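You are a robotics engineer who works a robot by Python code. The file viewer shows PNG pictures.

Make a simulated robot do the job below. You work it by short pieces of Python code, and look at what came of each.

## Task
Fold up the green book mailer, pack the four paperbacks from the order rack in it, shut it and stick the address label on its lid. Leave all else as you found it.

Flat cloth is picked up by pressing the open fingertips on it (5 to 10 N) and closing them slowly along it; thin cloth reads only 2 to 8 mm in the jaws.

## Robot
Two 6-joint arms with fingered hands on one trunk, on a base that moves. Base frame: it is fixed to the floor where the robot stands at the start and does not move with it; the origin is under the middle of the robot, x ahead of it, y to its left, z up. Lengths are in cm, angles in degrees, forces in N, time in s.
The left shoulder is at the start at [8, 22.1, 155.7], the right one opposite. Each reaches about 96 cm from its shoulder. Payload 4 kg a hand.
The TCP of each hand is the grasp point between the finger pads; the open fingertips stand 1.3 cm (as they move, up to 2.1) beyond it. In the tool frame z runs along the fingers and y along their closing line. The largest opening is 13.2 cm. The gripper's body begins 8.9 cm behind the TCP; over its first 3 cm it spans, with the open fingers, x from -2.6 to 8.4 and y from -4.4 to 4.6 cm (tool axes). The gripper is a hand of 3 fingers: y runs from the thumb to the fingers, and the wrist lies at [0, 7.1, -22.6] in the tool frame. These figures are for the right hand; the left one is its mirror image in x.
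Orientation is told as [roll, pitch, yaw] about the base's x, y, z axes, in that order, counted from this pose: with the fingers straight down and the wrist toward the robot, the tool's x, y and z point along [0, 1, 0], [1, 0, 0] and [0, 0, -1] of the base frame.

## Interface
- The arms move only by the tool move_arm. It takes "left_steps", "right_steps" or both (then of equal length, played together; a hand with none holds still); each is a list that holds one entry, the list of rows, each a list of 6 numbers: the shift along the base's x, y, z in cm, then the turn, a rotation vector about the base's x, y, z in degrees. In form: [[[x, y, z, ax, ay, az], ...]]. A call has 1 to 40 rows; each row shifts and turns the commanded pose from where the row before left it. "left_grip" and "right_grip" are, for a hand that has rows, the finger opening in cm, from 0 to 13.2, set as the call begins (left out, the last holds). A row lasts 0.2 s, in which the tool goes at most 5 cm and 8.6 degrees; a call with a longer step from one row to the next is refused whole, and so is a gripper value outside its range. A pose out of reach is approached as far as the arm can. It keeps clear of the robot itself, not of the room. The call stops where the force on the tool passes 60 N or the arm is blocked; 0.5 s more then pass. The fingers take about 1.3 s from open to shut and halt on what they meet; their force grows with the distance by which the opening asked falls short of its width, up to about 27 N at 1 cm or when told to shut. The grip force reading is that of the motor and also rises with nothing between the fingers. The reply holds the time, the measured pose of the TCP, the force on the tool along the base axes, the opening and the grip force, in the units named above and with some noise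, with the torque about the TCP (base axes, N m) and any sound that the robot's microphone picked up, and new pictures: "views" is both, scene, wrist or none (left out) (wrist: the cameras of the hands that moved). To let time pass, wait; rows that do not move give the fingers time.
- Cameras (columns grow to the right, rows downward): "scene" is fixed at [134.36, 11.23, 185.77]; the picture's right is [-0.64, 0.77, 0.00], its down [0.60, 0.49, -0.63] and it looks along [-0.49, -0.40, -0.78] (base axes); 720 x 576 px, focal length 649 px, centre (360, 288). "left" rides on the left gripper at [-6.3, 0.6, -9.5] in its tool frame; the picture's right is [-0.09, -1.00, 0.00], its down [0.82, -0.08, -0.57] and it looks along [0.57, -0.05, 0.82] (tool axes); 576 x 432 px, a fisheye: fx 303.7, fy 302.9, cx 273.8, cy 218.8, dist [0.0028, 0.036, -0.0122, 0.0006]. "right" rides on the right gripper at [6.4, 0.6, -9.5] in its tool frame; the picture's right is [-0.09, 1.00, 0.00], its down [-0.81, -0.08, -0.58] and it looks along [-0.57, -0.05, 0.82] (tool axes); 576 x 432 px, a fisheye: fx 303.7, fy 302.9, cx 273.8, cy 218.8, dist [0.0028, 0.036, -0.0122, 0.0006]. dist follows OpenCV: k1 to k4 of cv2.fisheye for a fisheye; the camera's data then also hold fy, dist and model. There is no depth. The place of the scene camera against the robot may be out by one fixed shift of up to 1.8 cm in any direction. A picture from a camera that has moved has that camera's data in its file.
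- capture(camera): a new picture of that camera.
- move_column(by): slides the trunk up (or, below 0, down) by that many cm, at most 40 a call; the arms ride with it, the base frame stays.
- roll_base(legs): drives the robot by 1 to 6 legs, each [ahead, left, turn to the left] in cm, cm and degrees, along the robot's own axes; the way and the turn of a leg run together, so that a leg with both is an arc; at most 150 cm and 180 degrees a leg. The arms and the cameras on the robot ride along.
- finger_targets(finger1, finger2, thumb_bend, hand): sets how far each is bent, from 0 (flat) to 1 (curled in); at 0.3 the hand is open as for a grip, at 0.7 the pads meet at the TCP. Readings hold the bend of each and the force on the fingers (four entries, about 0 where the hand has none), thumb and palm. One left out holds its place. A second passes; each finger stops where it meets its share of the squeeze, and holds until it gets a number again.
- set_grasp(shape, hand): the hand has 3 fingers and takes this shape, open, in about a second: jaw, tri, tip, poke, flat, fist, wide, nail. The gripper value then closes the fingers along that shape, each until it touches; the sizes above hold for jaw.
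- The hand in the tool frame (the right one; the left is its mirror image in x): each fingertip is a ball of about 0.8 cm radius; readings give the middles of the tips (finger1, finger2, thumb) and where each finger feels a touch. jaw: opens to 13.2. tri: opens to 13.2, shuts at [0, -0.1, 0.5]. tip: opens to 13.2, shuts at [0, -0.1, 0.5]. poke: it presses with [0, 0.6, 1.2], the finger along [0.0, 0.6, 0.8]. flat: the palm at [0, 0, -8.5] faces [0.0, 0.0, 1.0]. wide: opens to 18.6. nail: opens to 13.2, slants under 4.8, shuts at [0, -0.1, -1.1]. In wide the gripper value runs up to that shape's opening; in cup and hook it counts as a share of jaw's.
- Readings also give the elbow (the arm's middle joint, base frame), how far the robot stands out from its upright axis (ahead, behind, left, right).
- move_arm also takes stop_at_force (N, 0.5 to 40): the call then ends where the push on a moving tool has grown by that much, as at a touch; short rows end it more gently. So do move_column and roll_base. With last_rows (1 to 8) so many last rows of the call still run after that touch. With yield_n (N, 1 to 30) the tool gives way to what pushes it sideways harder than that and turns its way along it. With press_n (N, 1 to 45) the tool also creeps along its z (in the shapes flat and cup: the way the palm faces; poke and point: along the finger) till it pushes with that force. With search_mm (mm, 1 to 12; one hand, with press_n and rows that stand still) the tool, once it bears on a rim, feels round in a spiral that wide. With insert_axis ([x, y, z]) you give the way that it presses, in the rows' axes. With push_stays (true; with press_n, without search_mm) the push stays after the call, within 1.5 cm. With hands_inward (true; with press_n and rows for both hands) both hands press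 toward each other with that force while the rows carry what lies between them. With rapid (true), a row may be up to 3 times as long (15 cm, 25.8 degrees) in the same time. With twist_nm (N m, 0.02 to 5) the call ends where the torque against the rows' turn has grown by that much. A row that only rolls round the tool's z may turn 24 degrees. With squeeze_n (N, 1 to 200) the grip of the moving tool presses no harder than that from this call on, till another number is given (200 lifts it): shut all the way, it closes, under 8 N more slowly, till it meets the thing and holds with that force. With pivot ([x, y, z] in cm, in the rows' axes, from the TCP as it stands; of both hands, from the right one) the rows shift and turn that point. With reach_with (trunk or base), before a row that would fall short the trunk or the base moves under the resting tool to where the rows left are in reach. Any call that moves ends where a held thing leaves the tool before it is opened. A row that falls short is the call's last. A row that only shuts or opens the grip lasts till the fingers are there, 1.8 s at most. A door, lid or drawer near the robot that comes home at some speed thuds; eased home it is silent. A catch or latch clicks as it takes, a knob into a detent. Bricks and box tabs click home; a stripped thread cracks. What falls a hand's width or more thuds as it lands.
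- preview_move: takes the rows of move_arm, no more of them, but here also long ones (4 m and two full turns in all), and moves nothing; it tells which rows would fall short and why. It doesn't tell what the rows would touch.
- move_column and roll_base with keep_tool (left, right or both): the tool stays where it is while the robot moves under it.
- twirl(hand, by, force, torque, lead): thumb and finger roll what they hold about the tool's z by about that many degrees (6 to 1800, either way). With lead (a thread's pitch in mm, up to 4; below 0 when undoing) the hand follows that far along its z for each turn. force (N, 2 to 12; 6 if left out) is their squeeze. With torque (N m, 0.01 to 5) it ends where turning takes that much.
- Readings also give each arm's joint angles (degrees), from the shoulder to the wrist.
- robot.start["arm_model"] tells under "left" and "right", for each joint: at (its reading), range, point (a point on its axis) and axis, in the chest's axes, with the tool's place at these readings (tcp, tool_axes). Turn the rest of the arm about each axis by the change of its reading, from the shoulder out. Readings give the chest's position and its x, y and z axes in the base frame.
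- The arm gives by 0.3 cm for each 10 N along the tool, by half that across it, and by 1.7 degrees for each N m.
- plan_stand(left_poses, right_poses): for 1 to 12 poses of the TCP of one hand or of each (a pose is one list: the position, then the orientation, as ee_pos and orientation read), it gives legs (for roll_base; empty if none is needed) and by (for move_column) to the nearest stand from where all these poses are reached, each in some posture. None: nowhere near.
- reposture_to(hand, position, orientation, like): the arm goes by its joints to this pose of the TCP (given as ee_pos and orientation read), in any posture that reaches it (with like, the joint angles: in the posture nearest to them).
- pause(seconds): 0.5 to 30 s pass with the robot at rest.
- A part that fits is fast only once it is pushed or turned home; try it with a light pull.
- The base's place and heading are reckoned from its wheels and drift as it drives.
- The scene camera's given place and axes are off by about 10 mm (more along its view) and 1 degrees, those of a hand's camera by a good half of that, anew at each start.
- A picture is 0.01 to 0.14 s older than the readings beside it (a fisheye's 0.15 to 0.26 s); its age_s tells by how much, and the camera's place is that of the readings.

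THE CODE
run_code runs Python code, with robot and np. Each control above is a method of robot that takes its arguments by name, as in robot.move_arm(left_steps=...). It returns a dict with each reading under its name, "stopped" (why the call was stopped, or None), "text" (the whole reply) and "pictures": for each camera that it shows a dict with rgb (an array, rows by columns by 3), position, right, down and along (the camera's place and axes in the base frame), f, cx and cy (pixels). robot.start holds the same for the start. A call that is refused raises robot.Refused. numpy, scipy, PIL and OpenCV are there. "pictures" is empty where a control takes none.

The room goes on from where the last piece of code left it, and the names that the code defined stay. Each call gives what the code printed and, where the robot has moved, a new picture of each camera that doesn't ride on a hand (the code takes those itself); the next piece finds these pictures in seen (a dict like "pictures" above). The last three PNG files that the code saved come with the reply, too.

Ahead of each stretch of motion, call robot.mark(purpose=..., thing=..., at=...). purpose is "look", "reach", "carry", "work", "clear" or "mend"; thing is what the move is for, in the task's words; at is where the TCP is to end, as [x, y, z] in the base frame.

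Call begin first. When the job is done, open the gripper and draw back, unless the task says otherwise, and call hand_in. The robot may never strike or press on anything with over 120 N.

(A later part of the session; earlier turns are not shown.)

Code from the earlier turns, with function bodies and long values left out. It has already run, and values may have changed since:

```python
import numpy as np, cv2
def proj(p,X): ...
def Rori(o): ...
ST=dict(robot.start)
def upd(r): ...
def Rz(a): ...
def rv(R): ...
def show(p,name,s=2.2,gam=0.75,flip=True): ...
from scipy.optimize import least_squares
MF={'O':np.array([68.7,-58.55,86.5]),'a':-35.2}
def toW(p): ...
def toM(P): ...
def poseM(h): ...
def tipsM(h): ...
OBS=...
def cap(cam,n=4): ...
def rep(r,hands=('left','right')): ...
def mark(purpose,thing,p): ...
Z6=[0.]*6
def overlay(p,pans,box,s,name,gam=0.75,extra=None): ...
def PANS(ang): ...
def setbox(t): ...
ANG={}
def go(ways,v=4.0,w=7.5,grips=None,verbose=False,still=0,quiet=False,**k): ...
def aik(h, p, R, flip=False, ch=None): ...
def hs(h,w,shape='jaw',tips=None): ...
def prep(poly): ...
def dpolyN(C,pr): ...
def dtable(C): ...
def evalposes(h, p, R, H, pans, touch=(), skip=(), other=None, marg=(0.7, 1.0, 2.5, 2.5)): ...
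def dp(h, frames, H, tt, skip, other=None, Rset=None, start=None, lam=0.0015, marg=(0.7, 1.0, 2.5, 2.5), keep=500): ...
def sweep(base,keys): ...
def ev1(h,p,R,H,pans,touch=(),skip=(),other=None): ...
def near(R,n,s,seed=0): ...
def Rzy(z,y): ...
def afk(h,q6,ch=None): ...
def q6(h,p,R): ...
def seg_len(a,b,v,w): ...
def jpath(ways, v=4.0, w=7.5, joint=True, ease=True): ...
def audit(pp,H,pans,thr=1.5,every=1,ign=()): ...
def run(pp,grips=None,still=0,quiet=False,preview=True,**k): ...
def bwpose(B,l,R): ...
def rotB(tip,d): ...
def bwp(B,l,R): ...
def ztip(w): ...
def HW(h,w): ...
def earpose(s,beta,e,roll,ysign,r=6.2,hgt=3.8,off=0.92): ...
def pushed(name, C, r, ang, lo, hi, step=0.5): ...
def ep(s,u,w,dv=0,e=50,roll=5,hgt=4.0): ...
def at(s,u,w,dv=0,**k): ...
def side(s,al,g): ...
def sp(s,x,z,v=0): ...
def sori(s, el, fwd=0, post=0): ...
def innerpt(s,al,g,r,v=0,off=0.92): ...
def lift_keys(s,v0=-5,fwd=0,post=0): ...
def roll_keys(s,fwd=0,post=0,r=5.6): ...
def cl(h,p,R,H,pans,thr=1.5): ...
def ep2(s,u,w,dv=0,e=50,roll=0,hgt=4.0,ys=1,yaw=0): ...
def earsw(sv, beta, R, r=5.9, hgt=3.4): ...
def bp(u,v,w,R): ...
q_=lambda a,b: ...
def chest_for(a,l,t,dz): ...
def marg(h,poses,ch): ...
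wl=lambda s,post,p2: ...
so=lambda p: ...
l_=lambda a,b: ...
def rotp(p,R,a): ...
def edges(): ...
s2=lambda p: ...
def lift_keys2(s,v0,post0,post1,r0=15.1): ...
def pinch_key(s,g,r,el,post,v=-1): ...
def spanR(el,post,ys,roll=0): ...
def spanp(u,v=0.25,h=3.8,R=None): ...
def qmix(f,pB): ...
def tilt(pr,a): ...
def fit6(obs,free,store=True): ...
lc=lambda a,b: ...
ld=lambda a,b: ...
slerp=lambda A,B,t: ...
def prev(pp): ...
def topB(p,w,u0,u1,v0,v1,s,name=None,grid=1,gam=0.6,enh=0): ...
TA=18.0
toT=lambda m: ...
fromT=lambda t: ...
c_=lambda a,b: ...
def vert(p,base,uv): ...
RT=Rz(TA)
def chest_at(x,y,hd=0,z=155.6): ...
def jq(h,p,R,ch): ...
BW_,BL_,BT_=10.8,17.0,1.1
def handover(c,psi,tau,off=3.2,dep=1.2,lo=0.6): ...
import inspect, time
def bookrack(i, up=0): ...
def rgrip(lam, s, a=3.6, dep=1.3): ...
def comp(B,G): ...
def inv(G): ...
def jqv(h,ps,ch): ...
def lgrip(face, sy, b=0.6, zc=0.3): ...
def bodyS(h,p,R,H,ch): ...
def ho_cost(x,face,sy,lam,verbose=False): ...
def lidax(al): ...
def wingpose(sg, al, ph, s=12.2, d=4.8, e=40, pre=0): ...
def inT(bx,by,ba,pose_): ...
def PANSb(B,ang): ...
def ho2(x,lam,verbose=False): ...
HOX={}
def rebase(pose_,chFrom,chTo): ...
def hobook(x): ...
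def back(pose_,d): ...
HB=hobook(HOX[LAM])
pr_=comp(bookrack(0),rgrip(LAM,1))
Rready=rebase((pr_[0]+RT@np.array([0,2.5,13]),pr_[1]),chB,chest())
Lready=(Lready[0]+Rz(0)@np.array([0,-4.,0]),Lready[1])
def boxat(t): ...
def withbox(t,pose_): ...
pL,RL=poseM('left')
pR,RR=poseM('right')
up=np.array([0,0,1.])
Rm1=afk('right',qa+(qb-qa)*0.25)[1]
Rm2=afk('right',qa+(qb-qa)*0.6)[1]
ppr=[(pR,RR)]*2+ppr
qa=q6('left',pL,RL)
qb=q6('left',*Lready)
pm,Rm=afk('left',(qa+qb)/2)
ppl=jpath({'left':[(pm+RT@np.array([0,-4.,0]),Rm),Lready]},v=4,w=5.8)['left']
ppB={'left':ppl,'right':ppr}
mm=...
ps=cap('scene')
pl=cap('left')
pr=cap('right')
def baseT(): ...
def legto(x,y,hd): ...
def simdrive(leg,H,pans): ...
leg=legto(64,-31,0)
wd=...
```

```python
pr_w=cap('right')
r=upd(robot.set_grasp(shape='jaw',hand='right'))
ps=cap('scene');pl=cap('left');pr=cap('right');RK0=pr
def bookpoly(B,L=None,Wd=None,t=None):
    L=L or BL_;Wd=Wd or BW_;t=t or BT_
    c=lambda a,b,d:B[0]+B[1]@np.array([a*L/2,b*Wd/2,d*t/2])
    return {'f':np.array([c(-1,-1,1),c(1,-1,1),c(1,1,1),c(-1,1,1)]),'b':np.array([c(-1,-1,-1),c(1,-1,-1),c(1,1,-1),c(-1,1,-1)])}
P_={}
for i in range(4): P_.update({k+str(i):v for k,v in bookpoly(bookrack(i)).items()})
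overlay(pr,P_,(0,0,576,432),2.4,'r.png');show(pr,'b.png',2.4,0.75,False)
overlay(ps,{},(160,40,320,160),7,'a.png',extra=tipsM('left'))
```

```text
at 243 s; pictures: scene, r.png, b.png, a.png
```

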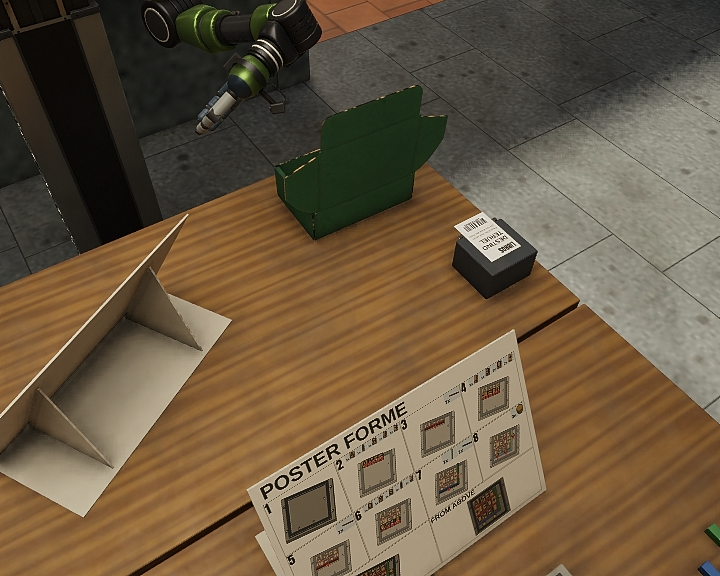

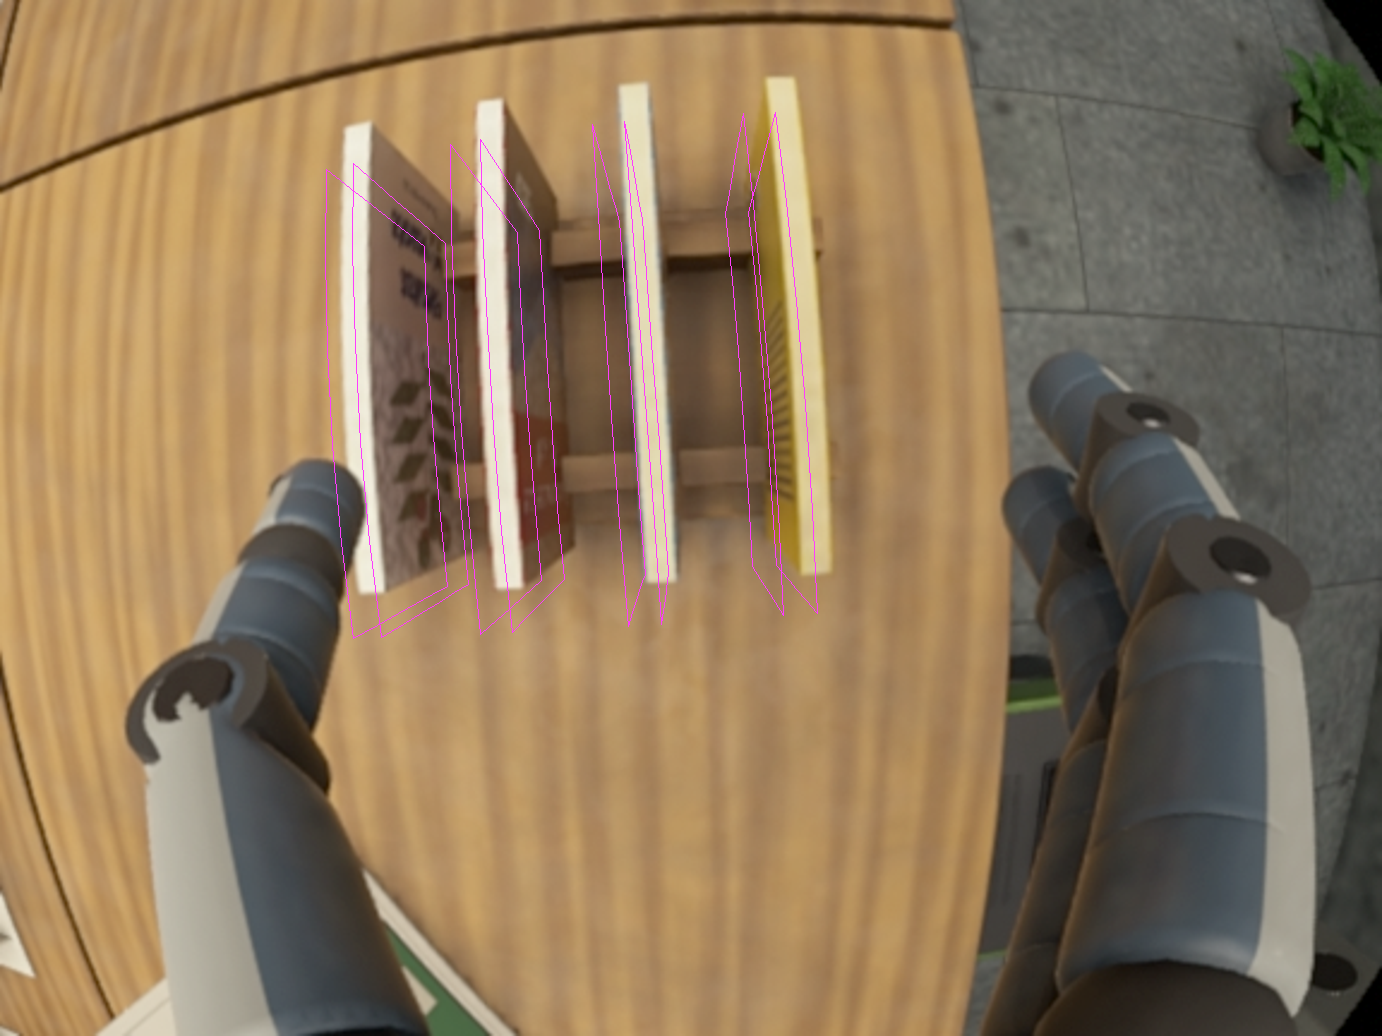

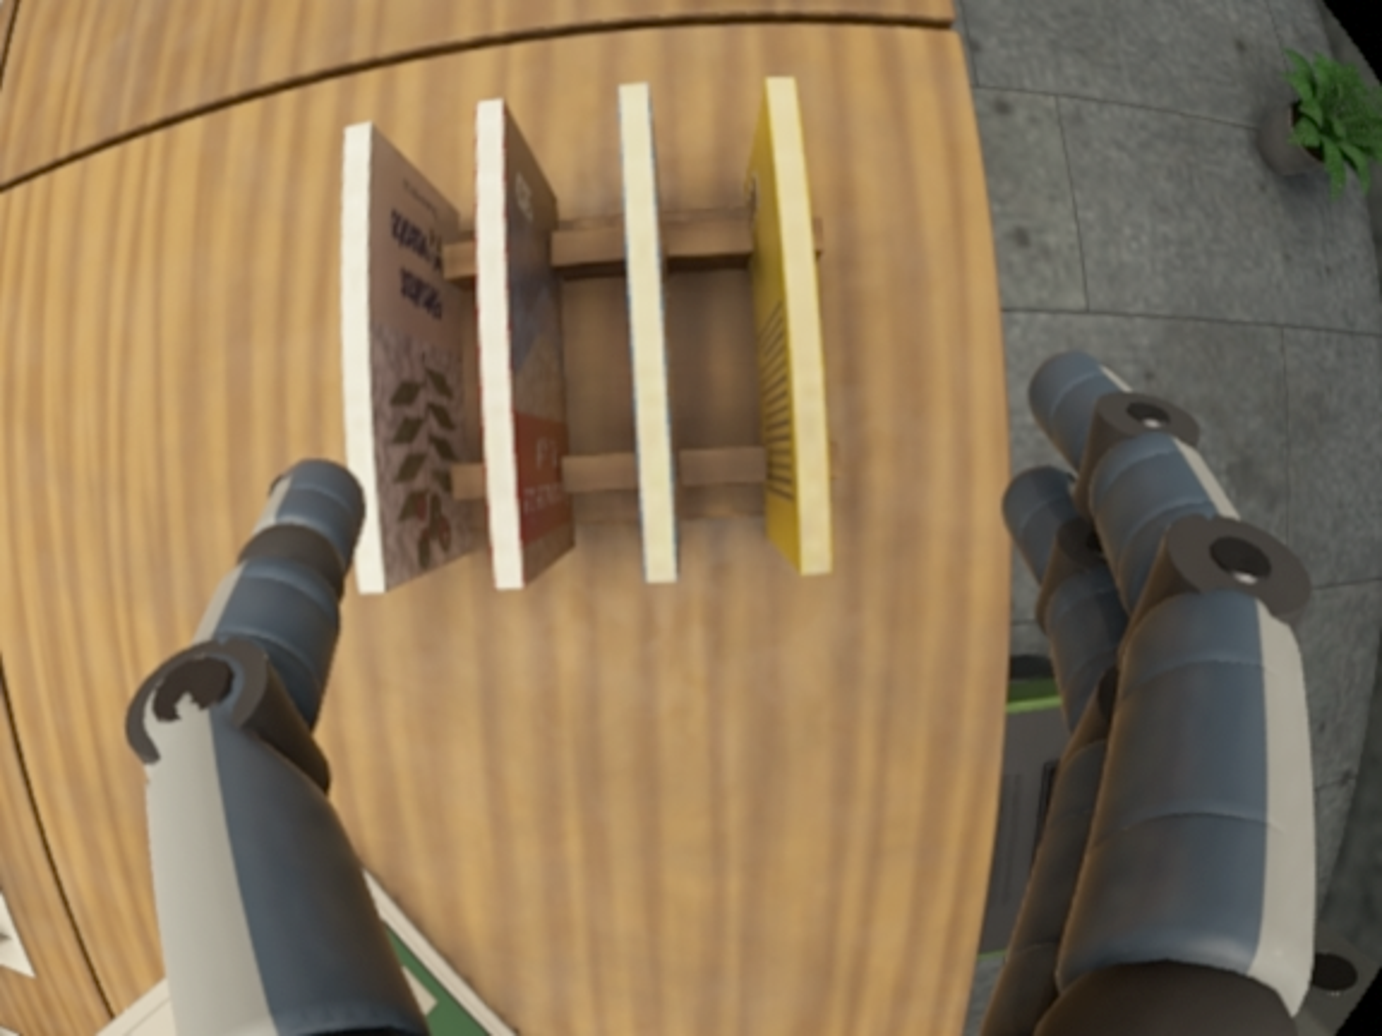

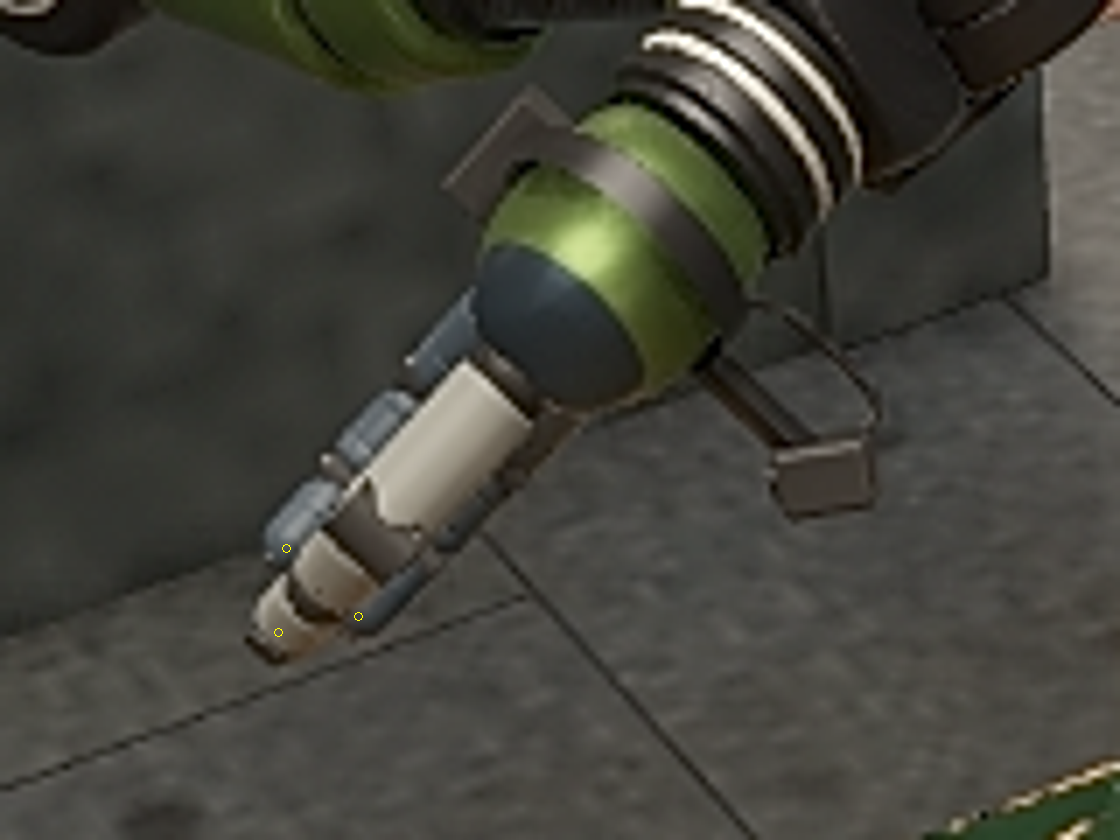

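```python
q_=lambda a,b,s=2.4:(a/s-0.5,b/s-0.5)
# corners: (book, sx(-1 left,+1 right), sz(+1 top,-1 bottom), sy(+1 far,-1 near), pixel)
obsR=[(3,1,1,1,(345,128)),(3,1,1,-1,(372,122)),(3,-1,1,1,(360,593)),(3,-1,1,-1,(385,591)),(3,-1,-1,-1,(474,552)),(3,1,-1,-1,(458,210)),
(2,1,1,1,(478,102)),(2,1,1,-1,(503,99)),(2,-1,1,1,(497,589)),(2,-1,1,-1,(523,587)),(2,-1,-1,-1,(574,546)),(2,1,-1,-1,(557,200)),
(1,1,1,1,(620,86)),(1,1,1,-1,(647,84)),(1,-1,1,1,(647,582)),(1,-1,1,-1,(677,581)),
(0,1,1,1,(767,78)),(0,1,1,-1,(795,77)),(0,-1,1,1,(802,574)),(0,-1,1,-1,(831,572)),(0,-1,-1,1,(767,533)),(0,1,-1,1,(750,172))]
OBR=[(RK0,i,sx,sz,sy,q_(*p_)) for i,sx,sz,sy,p_ in obsR]
def fitrack(OB,hb=None):
    def pt(x,i,sx,sz,sy):
        L,Wd,t,top,yaw=x[:5];c=np.array([x[5+i],x[9+i],top-Wd/2])
        return fromT(c+Rz(yaw)@np.array([sx*L/2,sy*t/2,sz*Wd/2]))
    def f(x):
        o=[]
        for p_,i,sx,sz,sy,u in OB: o+=list(proj(p_,toW(pt(x,i,sx,sz,sy)))-np.array(u))
        o.append((x[3]-x[1]-0.45)*(hb or 20));return np.array(o)
    s=least_squares(f,np.r_[17,10.8,1.1,11.3,0,[130]*4,12,17,22,27],loss='soft_l1')
    print('L,W,t,top,yaw',s.x[:5],'x',s.x[5:9],'y',s.x[9:],'res',np.abs(s.fun).max().round(2),np.sqrt((s.fun**2).mean()).round(2));return s.x
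RX=fitrack(OBR)
print(toT(toM(RK0['position'])))
```

```text
L,W,t,top,yaw [17.03 10.81  0.96 11.26 -0.99] x [130.61 130.63 130.73 130.82] y [11.42 16.51 21.51 26.52] res 5.88 1.06
[126.05  15.68  34.48]
at 243 s; pictures: none, as the robot has not moved
```

```python
BT_=1.0;BXY=[[RX[5+i],RX[9+i]] for i in range(4)];BTOP=RX[3];BYAW=RX[4]
def bookrack(i,up=0): return fromT((*BXY[i],BTOP-BW_/2+up)),RT@Rz(BYAW)@np.c_[[1,0,0],[0,0,1],[0,-1,0]].astype(float)
LAM=20;GR=rgrip(LAM,1,a=3.4,dep=1.45)
for w in(1.0,2.2,2.6,3.0):
    print(w,cl('right',*comp(bookrack(0),GR),HW('right',w),{'n':bookpoly(bookrack(1))['f']},3)[:3])
pk=comp(bookrack(0),GR)
pp=jpath({'right':[(pk[0]+3.6*up,pk[1])]},v=2.2,w=4)
print(len(pp['right']))
mark('reach','paperbacks',pk[0])
r=run(pp,grips={'right':2.4},still=2)
pr=cap('right');RK1=pr
P_={}
for i in range(4): P_.update({k+str(i):v for k,v in bookpoly(bookrack(i)).items()})
overlay(pr,P_,(0,0,576,432),2.4,'r.png');show(pr,'b.png',2.4,0.75,False)
```

```text
1.0 (array([ 50.,   7.,  87.,  23., -56., 117.]), True, {'n': 1.1})
2.2 (array([ 50.,   7.,  87.,  23., -56., 117.]), True, {'n': 0.7})
2.6 (array([ 50.,   7.,  87.,  23., -56., 117.]), True, {'n': 0.6})
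3.0 (array([ 50.,   7.,  87.,  23., -56., 117.]), True, {'n': 0.4})
6
t 246.0 stopped: None
  left M [16.57 -3.61 28.04] F [-0.12  0.52  1.4 ] w 2.7 gf 0.1 ff [0.0, 0.0, 0.1, 0.0, 0.0, 0.0] tips [[15.49, -5.02, 26.08], [16.96, -6.15, 27.68], [17.58, -1.6, 28.48]]
  right M [89.76 20.46 13.77] F [-0.83 -0.21 -0.2 ] w 2.39 gf 0.1 ff [0.0, 0.0, 0.0, 0.0, 0.0, 0.1] tips [[91.58, 18.94, 13.75], [89.51, 18.31, 12.83], [89.25, 22.44, 13.38]]
at 246 s; pictures: scene, r.png, b.png
```

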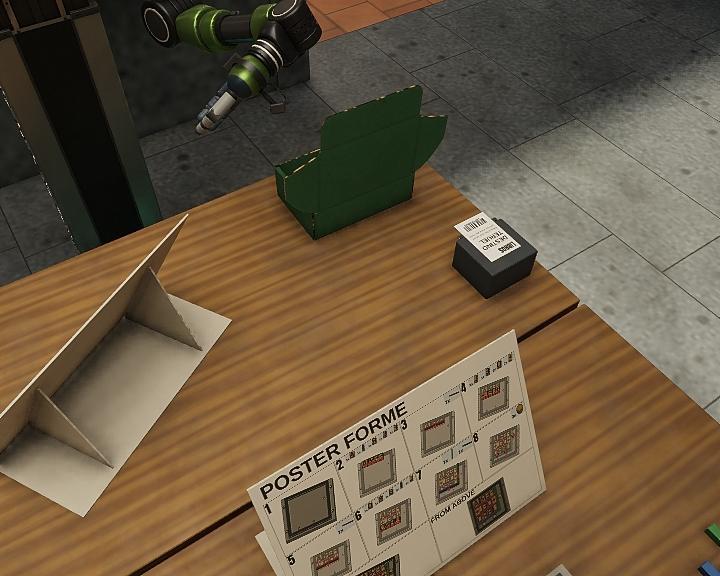

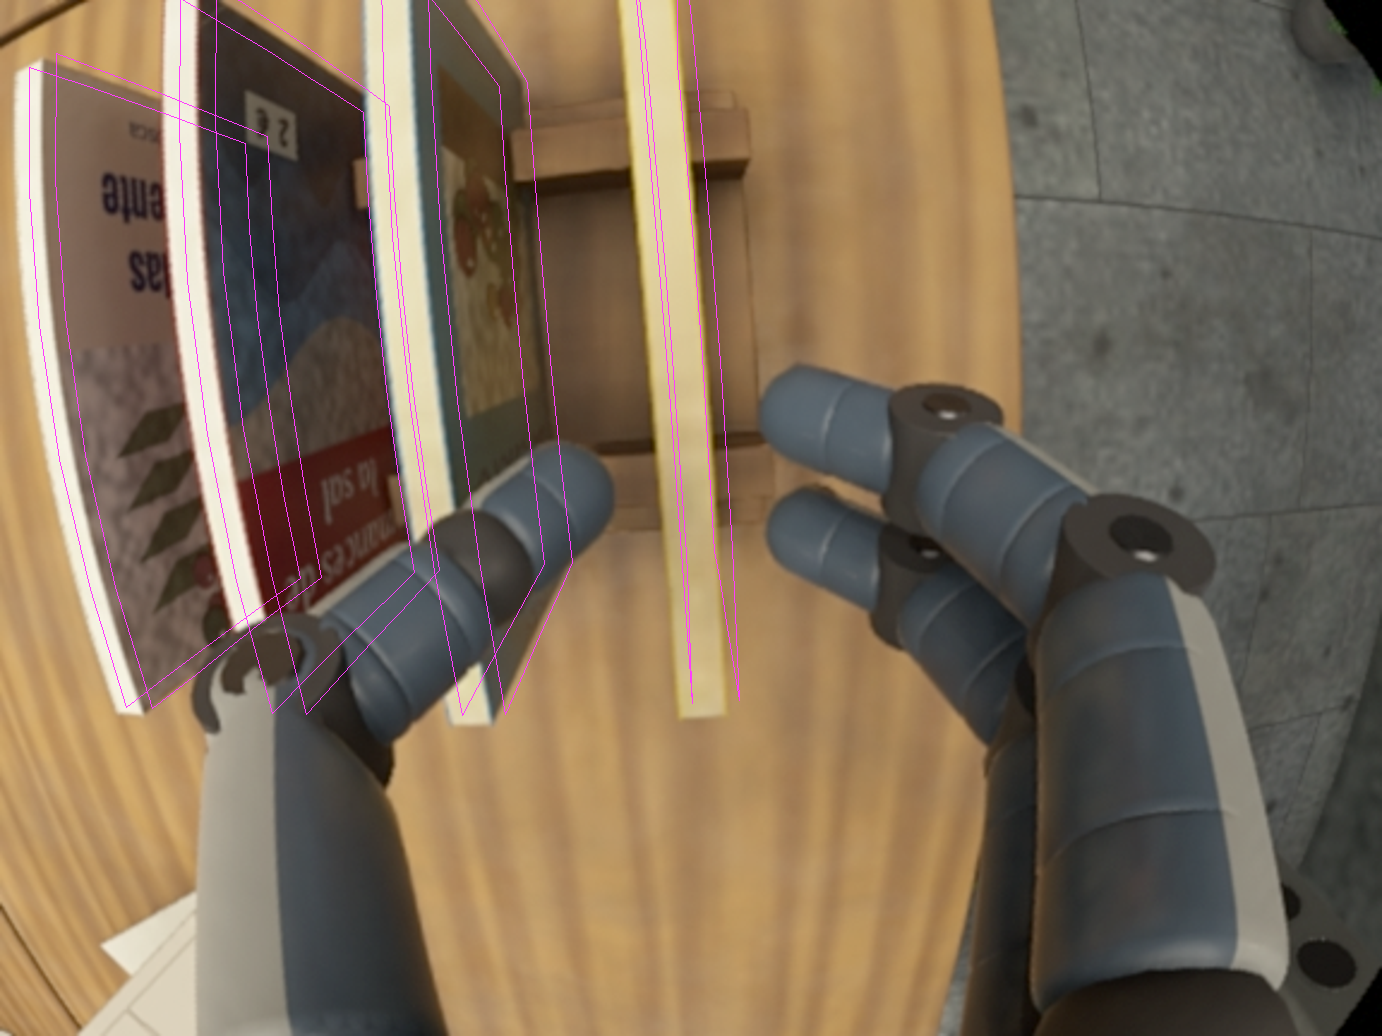

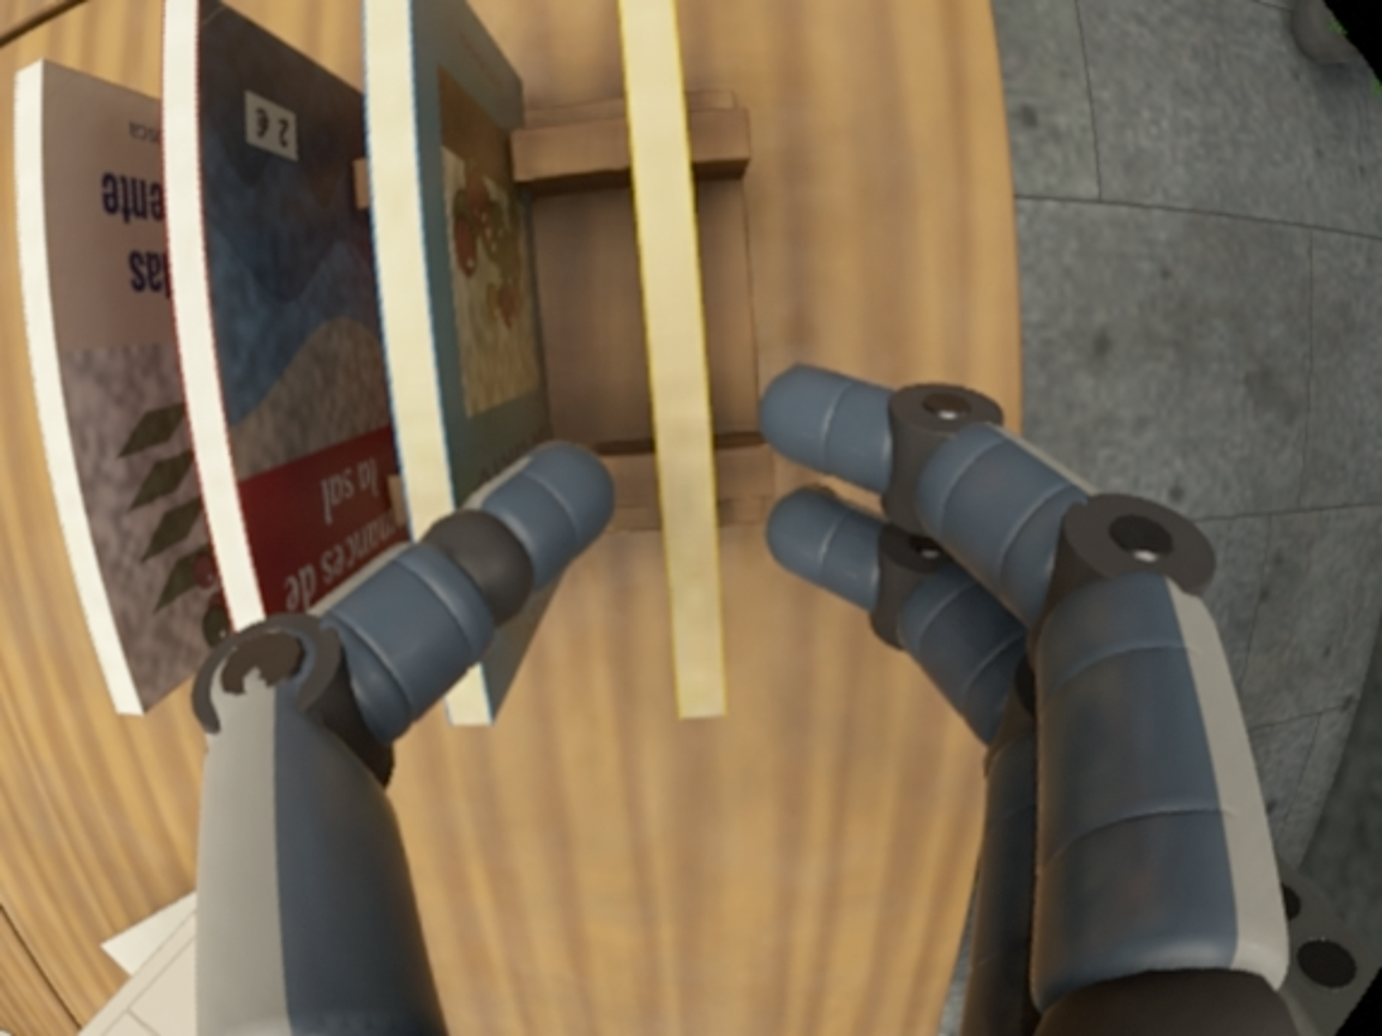

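```python
obs1=[(3,1,1,1,(16,73)),(3,1,1,-1,(43,59)),(3,-1,1,1,(119,713)),(3,-1,1,-1,(143,713)),(1,-1,1,1,(450,725)),(1,-1,1,-1,(494,724)),(0,-1,1,1,(679,718)),(0,-1,1,-1,(727,715)),(1,1,-1,-1,(521,83))]
OB1=[(RK1,i,sx,sz,sy,q_(*p_)) for i,sx,sz,sy,p_ in obs1]
def pt(x,i,sx,sz,sy):
    L,Wd,t,top,yaw=x[:5];c=np.array([x[5+i],x[9+i],top-Wd/2]);return fromT(c+Rz(yaw)@np.array([sx*L/2,sy*t/2,sz*Wd/2]))
def f(d):
    return np.concatenate([proj(p_,toW(pt(RX,i,sx,sz,sy)+RT@d[:3]))-np.array(u) for p_,i,sx,sz,sy,u in OB1])
s=least_squares(f,np.zeros(3));print(s.x,s.fun.round(1))
print(ST['robot x, y, heading'],baseT(),ST['chest position'],ST['chest axes'])
print([toT(t).round(2) for t in tipsM('right')],BXY)
```

```text
[-0.12  0.26  0.21] [ 0.7 -0.2 -0.2  0.1 -0.5  0.8 -0.2  1.5  0.4  0.2 -0.7  0.4  0.9 -1.2 -0.1 -1.2 -0.9  0.5]
[81.75, -114.48, 73.1] (np.float64(63.768013226382514), np.float64(-30.426910344328924), -0.014645222948587389) [81.87, -114.38, 155.61] [[0.2924, 0.9563, -0.0016], [-0.9563, 0.2924, 0.0006], [0.0011, 0.0014, 1.0]]
[array([128.22,   9.59,  13.75]), array([126.05,   9.63,  12.83]), array([127.08,  13.64,  13.38])] [[np.float64(130.61206245783532), np.float64(11.424315325953904)], [np.float64(130.633878106284), np.float64(16.506664544487396)], [np.float64(130.729479790297), np.float64(21.514998163542117)], [np.float64(130.81532499003714), np.float64(26.523572876720934)]]
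at 246 s; pictures: none, as the robot has not moved
```

```python
for b in BXY: b[0]+=s.x[0];b[1]+=s.x[1]
BTOP+=s.x[2]*0.7
pk=comp(bookrack(0),GR);p0,R0=poseM('right')
mark('reach','paperbacks',pk[0])
r=run({'right':[(p0+(pk[0]-p0)*t,pk[1]) for t in(0.3,0.65,0.9,1)]},quiet=True)
print('down',r['stopped'],ST['right_contact_force'],ST['right_finger forces'],toT(poseM('right')[0]).round(2),toT(pk[0]).round(2))
if max(ST['right_finger forces'])<1:
    r=upd(robot.move_arm(right_steps=[[Z6]],right_grip=0,squeeze_n=200));rep(r,('right',))
    PK=poseM('right');RK2=cap('right')
    if 0.5<ST['right_width']<1.3:
        mark('carry','paperbacks',comp(HB,GR)[0])
        r=run({'right':[(pk[0]+h*up,pk[1]) for h in(0.6,1.8,3.4,5,6)]},still=2);rep(r,('right',))
        pr=cap('right');RK3=pr
        GRa=comp(inv(bookrack(0)),PK)
        overlay(pr,bookpoly(comp(poseM('right'),inv(GRa))),(0,0,576,432),2.2,'r.png')
```

```text
Traceback (most recent call last):
  File "code178", line 6, in <module>
    r=run({'right':[(p0+(pk[0]-p0)*t,pk[1]) for t in(0.3,0.65,0.9,1)]},quiet=True)
  File "code50", line 60, in run
    r=upd(robot.move_arm(**kw,**k))
          ~~~~~~~~~~~~~~^^^^^^^^^^
Refused: row 1 steps farther than a row can; nothing moved
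at 246 s; pictures: scene
```

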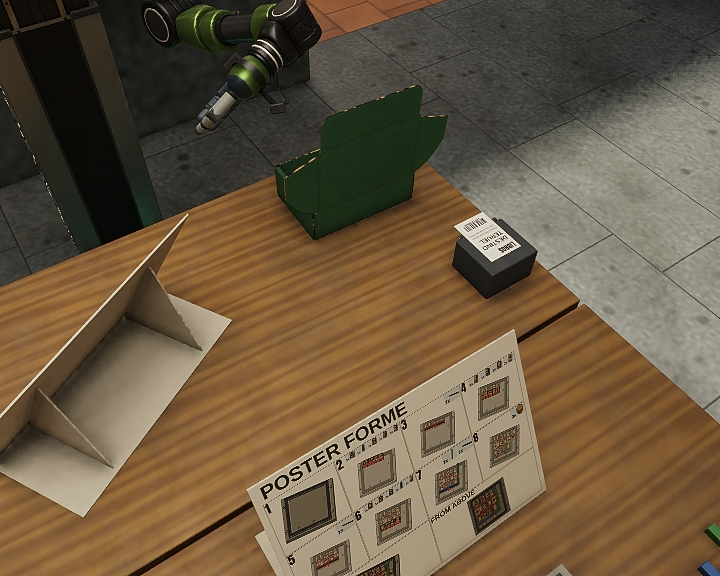

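```python
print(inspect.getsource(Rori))
import types
used=set()
def names(c):
    used.update(c.co_names)
    for k in c.co_consts:
        if isinstance(k,types.CodeType): names(k)
for k,v in list(globals().items()):
    if isinstance(v,types.FunctionType) and v.__globals__ is globals() and k in ['Rori','pose','poseM','tipsM','aik','afk','q6','run','torows','jpath','audit','cl','cap','cor','avg','proj','ray','onz','overlay','panT','panpts','PANS','fit','dpolyN','prep','dtable','hs','HW','handpts','ori','sori','rv','rotm','toW','toM','toT','fromT','chest','chest_at','rep','topf','tri','onM','seg_len','mark','shift']: names(v.__code__)
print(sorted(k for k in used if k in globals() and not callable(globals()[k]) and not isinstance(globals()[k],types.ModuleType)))
```

```text
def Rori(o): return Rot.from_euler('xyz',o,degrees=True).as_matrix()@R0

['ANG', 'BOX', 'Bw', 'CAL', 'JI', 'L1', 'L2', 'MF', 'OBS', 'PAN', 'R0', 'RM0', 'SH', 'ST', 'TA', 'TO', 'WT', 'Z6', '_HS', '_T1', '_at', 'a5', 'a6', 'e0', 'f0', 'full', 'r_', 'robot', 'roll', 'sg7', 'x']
at 246 s; pictures: none, as the robot has not moved
```

```python
R0=np.c_[[0,1,0],[1,0,0],[0,0,-1]].astype(float)
pk=comp(bookrack(0),GR);pc,Rc=poseM('right');print(rv(pk[1]@Rc.T),pk[0]-pc)
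assert np.linalg.norm(rv(pk[1]@Rc.T))<2
mark('reach','paperbacks',pk[0])
r=run({'right':[(pc+(pk[0]-pc)*t,pk[1]) for t in(0.3,0.65,0.9,1)]},quiet=True)
print('down',r['stopped'],ST['right_contact_force'],ST['right_finger forces'],toT(poseM('right')[0]).round(2),toT(pk[0]).round(2))
if max(ST['right_finger forces'])<1:
    r=upd(robot.move_arm(right_steps=[[Z6]],right_grip=0,squeeze_n=200));rep(r,('right',))
    PK=poseM('right');RK2=cap('right')
    if 0.5<ST['right_width']<1.3:
        mark('carry','paperbacks',comp(HB,GR)[0])
        r=run({'right':[(pk[0]+h*up,pk[1]) for h in(0.6,1.8,3.4,5,6)]},still=2,quiet=True);rep(r,('right',))
        pr=cap('right');RK3=pr
        GRa=comp(inv(bookrack(0)),PK)
        overlay(pr,bookpoly(comp(poseM('right'),inv(GRa))),(0,0,576,432),2.2,'r.png')
```

```text
[-0.19 -0.06 -0.07] [-0.08  0.13 -3.35]
down None [0.4, 0.1, 0.4] [0.0, 0.0, 0.1, 0.0, 0.1, 0.1] [126.88  11.66  10.46] [126.92  11.75  10.42]
t 248.6 stopped: None
  right M [89.61 20.59 10.54] F [ 0.18 -0.61  0.  ] w 0.51 gf 26.3 ff [12.3, 13.2, 0.0, 0.0, 24.5, 0.1] tips [[91.16, 20.06, 10.47], [88.91, 19.37, 9.68], [89.43, 21.65, 10.19]]
  > right_touch: [[1.03, 0.52, 0.46], [-1.24, 0.49, 0.54], [-0.01, -0.53, 0.24]]
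t 250.3 stopped: None
  right M [89.7  20.49 16.28] F [-1.12  0.56 -0.6 ] w 0.51 gf 26.8 ff [13.4, 13.6, 0.1, 0.0, 26.9, 0.1] tips [[91.25, 19.96, 16.22], [89.0, 19.27, 15.42], [89.52, 21.56, 15.92]]
  > right_touch: [[1.19, 0.55, 0.5], [-1.18, 0.5, 0.57], [0.0, -0.49, 0.39]]
at 250 s; pictures: scene, r.png
```

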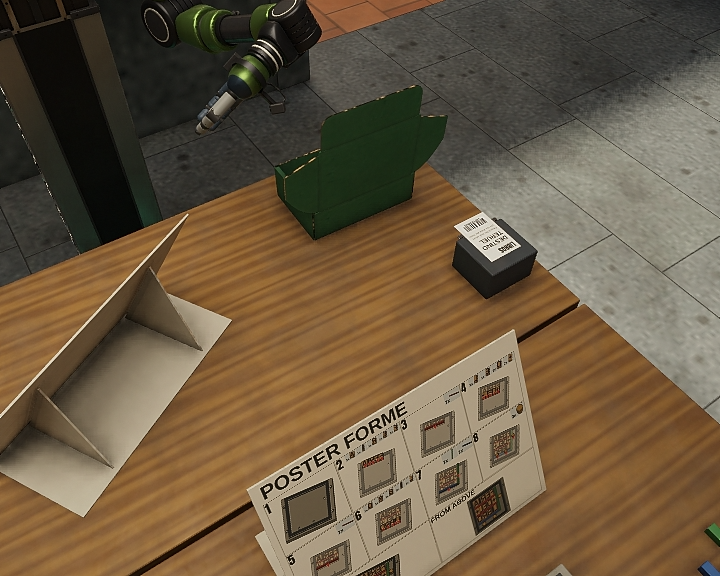

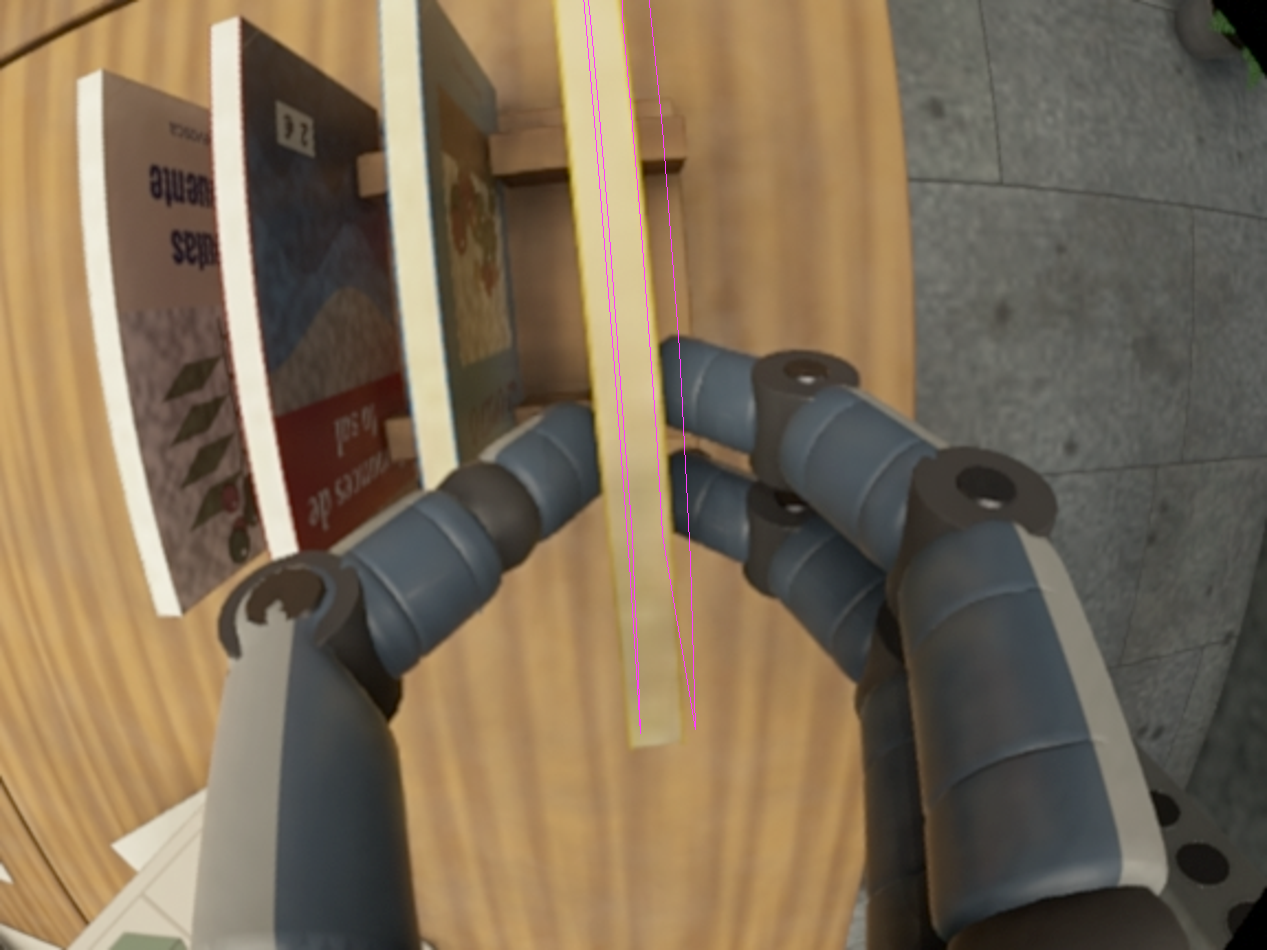

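```python
def bookS(G):  # spheres of the held book in the tool frame; G = hand pose in the book frame
    Gi=inv(G);P_=np.array([Gi[0]+Gi[1]@np.array([a,b,0]) for a in np.linspace(-8,8,9) for b in np.linspace(-4.9,4.9,6)]);return P_,np.full(len(P_),0.7)
def addS(A,B): return np.r_[A[0],B[0]],np.r_[A[1],B[1]]
GL=lgrip(-1,-1,b=0.2,zc=0.3)
HB=hobook(HOX[20]);HB=(HB[0]+RT@np.array([0.5,-1.5,0]),HB[1])
HOR=comp(HB,GR);HOL=comp(HB,GL)
print(q6('right',*HOR).round(),q6('left',*HOL).round(),q6('left',*back(HOL,7)).round())
def qpose(h,a,b,t,d=(0,0,0)):
    qa=q6(h,*a);qb=q6(h,*b);p_,R_=afk(h,qa+(qb-qa)*t);return p_+RT@np.array(d,float),R_
cur=poseM('right')
mid=qpose('right',cur,HOR,0.45,(0,-4,3));print(toT(mid[0]))
ppr=jpath({'right':[mid,HOR]},v=4.3,w=7.5)['right']
ppl=jpath({'left':[back(HOL,7)]},v=0.5,w=1.5)['left'];print(len(ppr),len(ppl))
def pad(a,b,front=False):
    n_=max(len(a),len(b));return [x+[x[-1]]*(n_-len(x)) for x in(a,b)]
ppl,ppr=pad(ppl,ppr);ppC={'left':ppl,'right':ppr}
RACK={f'bk{i}':bookpoly(bookrack(i))['f'] for i in(1,2,3)}
LIDS=lambda:{k:v for k,v in PANS(ANG).items() if k in('lid','wL','wR','T')}
audit(ppC,{'left':HW('left',13.2),'right':addS(HW('right',1.0),bookS(GR))},{**RACK,**LIDS()},5)
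print(prev(ppC))
```

```text
[ -5.   5.  96.  91. -94. 129.] [  7.  -6. 110.  72. -86. 147.] [ 14.  -0. 112.  74. -95. 153.]
[93.99 20.55 20.24]
18 7
left 18 rows ok True qmin [ 14.  -1. 112.  73. -97. 153.] qmax [ 18.  -0. 113.  74. -95. 154.]
right 18 rows ok True qmin [ -5.   2.  96.  22. -94. 122.] qmax [ 49.   7. 107.  91. -67. 129.]
  0  R{'bk1': 2.4}
  1  R{'bk1': -0.3, 'bk2': 4.8}
  2  R{'bk1': -0.0, 'bk2': 2.4}
  3  R{'bk1': 2.5, 'bk2': 0.3}
  4  R{'bk2': 2.7, 'bk3': 4.9}
  8  R{'card': 6.1}
  9  R{'card': 3.8}
  10  R{'card': 2.0}
  11  R{'card': 0.6, 'gusset': 3.2}
  12  R{'card': -0.1, 'gusset': 0.5}
  13  R{'card': -0.4, 'gusset': 1.6}
  14  R{'card': 1.0, 'gusset': 3.7}
  15  R{'card': 1.8}
  16  R{'card': 5.9}
every row is in reach
at 250 s; pictures: scene
```

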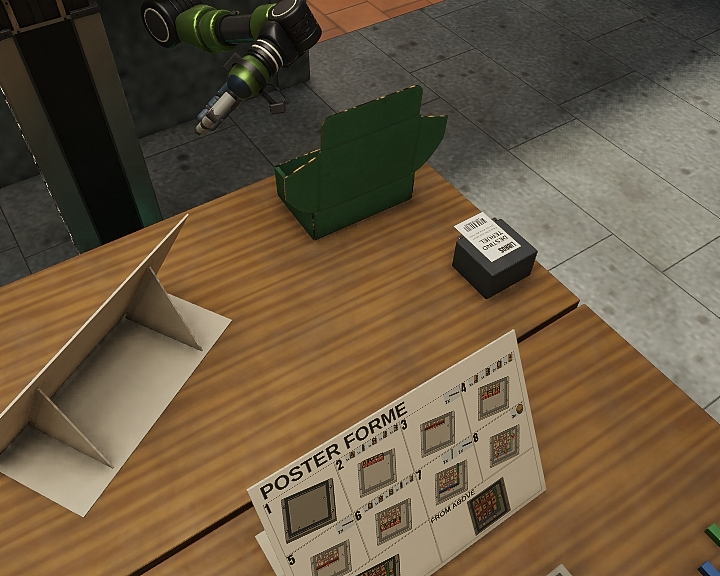

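```python
def atT(pose_,t): return fromT(t),pose_[1]
def carry_ways(cur,i):
    t0=toT(cur[0])
    w1=atT(qpose('right',cur,HOR,0.08),(t0[0]-11,t0[1]-1.5-1.2*i,t0[2]+4))
    w2=atT(qpose('right',cur,HOR,0.5),(88,9+1.0*i,24))
    return [w1,w2,HOR]
ppr=jpath({'right':carry_ways(cur,0)},v=4.3,w=7.5)['right']
ppl=jpath({'left':[back(HOL,7)]},v=0.5,w=1.5)['left'];print(len(ppr),len(ppl))
ppl,ppr=pad(ppl,ppr);ppC={'left':ppl,'right':ppr}
audit(ppC,{'left':HW('left',13.2),'right':addS(HW('right',1.0),bookS(GR))},{**RACK,**LIDS()},6)
print(prev(ppC));print([toT(x[0]).round().tolist() for x in ppr])
```

```text
19 7
left 19 rows ok True qmin [ 14.  -1. 112.  73. -97. 153.] qmax [ 18.  -0. 113.  74. -95. 154.]
right 19 rows ok True qmin [ -5. -14.  96.  20. -94. 123.] qmax [ 49.   5. 128.  91. -67. 131.]
  0  R{'bk1': 4.1}
  1  R{'bk1': 4.2}
  2  R{'bk1': 4.1}
  3  R{'bk1': 3.8}
  4  R{'bk1': 4.6}
  13  R{'card': 7.0}
  14  R{'card': 6.0}
  15  R{'card': 5.8}
  16  R{'card': 4.9}
  17  R{'card': 6.5}
every row is in reach
[[125.0, 11.0, 17.0], [121.0, 11.0, 19.0], [117.0, 10.0, 20.0], [113.0, 10.0, 20.0], [109.0, 10.0, 20.0], [105.0, 10.0, 21.0], [101.0, 9.0, 21.0], [97.0, 9.0, 22.0], [93.0, 9.0, 23.0], [89.0, 9.0, 24.0], [86.0, 9.0, 25.0], [83.0, 9.0, 25.0], [79.0, 10.0, 26.0], [76.0, 10.0, 26.0], [73.0, 10.0, 26.0], [70.0, 10.0, 27.0], [67.0, 11.0, 27.0], [64.0, 11.0, 27.0], [62.0, 11.0, 28.0]]
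at 250 s; pictures: scene
```

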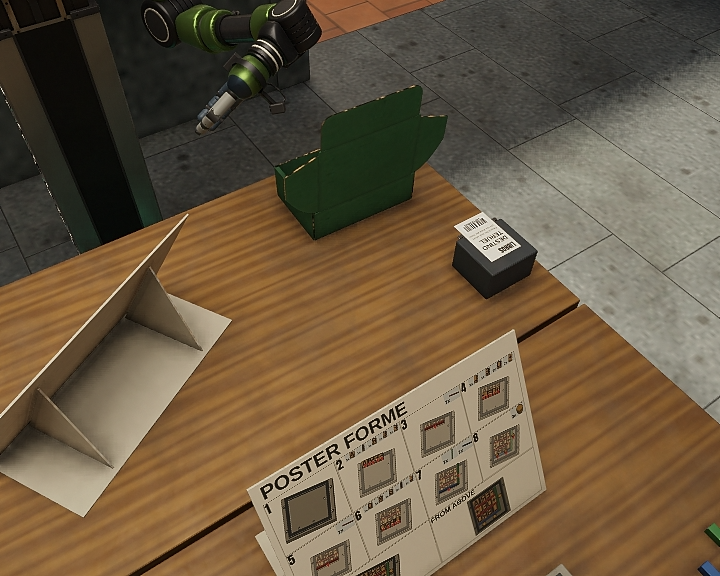

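```python
mark('carry','paperbacks',HOR[0])
r=run(ppC,grips={'left':13.2},still=2)
pl=cap('left');pr=cap('right');ps=cap('scene')
Bm=comp(poseM('right'),inv(GRa))
overlay(pl,bookpoly(Bm),(0,0,576,432),2.2,'l.png');overlay(pr,bookpoly(Bm),(0,0,576,432),2.2,'r.png');overlay(ps,bookpoly(Bm),(90,40,290,220),6,'a.png')
```

```text
t 255.5 stopped: None
  left M [18.64 -1.99 28.39] F [ 0.59 -0.32 -1.  ] w 13.22 gf 0.1 ff [0.1, 0.0, 0.1, 0.1, 0.0, 0.1] tips [[15.53, -7.65, 24.58], [16.93, -8.93, 26.05], [21.72, 4.32, 30.87]]
  right M [27.83 -0.21 27.78] F [ 0.41  0.29 -1.1 ] w 0.52 gf 27.2 ff [14.3, 12.9, 0.0, 0.0, 26.5, 0.1] tips [[27.76, 0.42, 26.35], [28.72, -1.5, 27.38], [26.84, -0.41, 28.29]]
  > right_touch: [[1.16, 0.41, 0.5], [-1.21, 0.4, 0.53], [-0.01, -0.55, 0.43]]
at 255 s; pictures: scene, l.png, r.png, a.png
```

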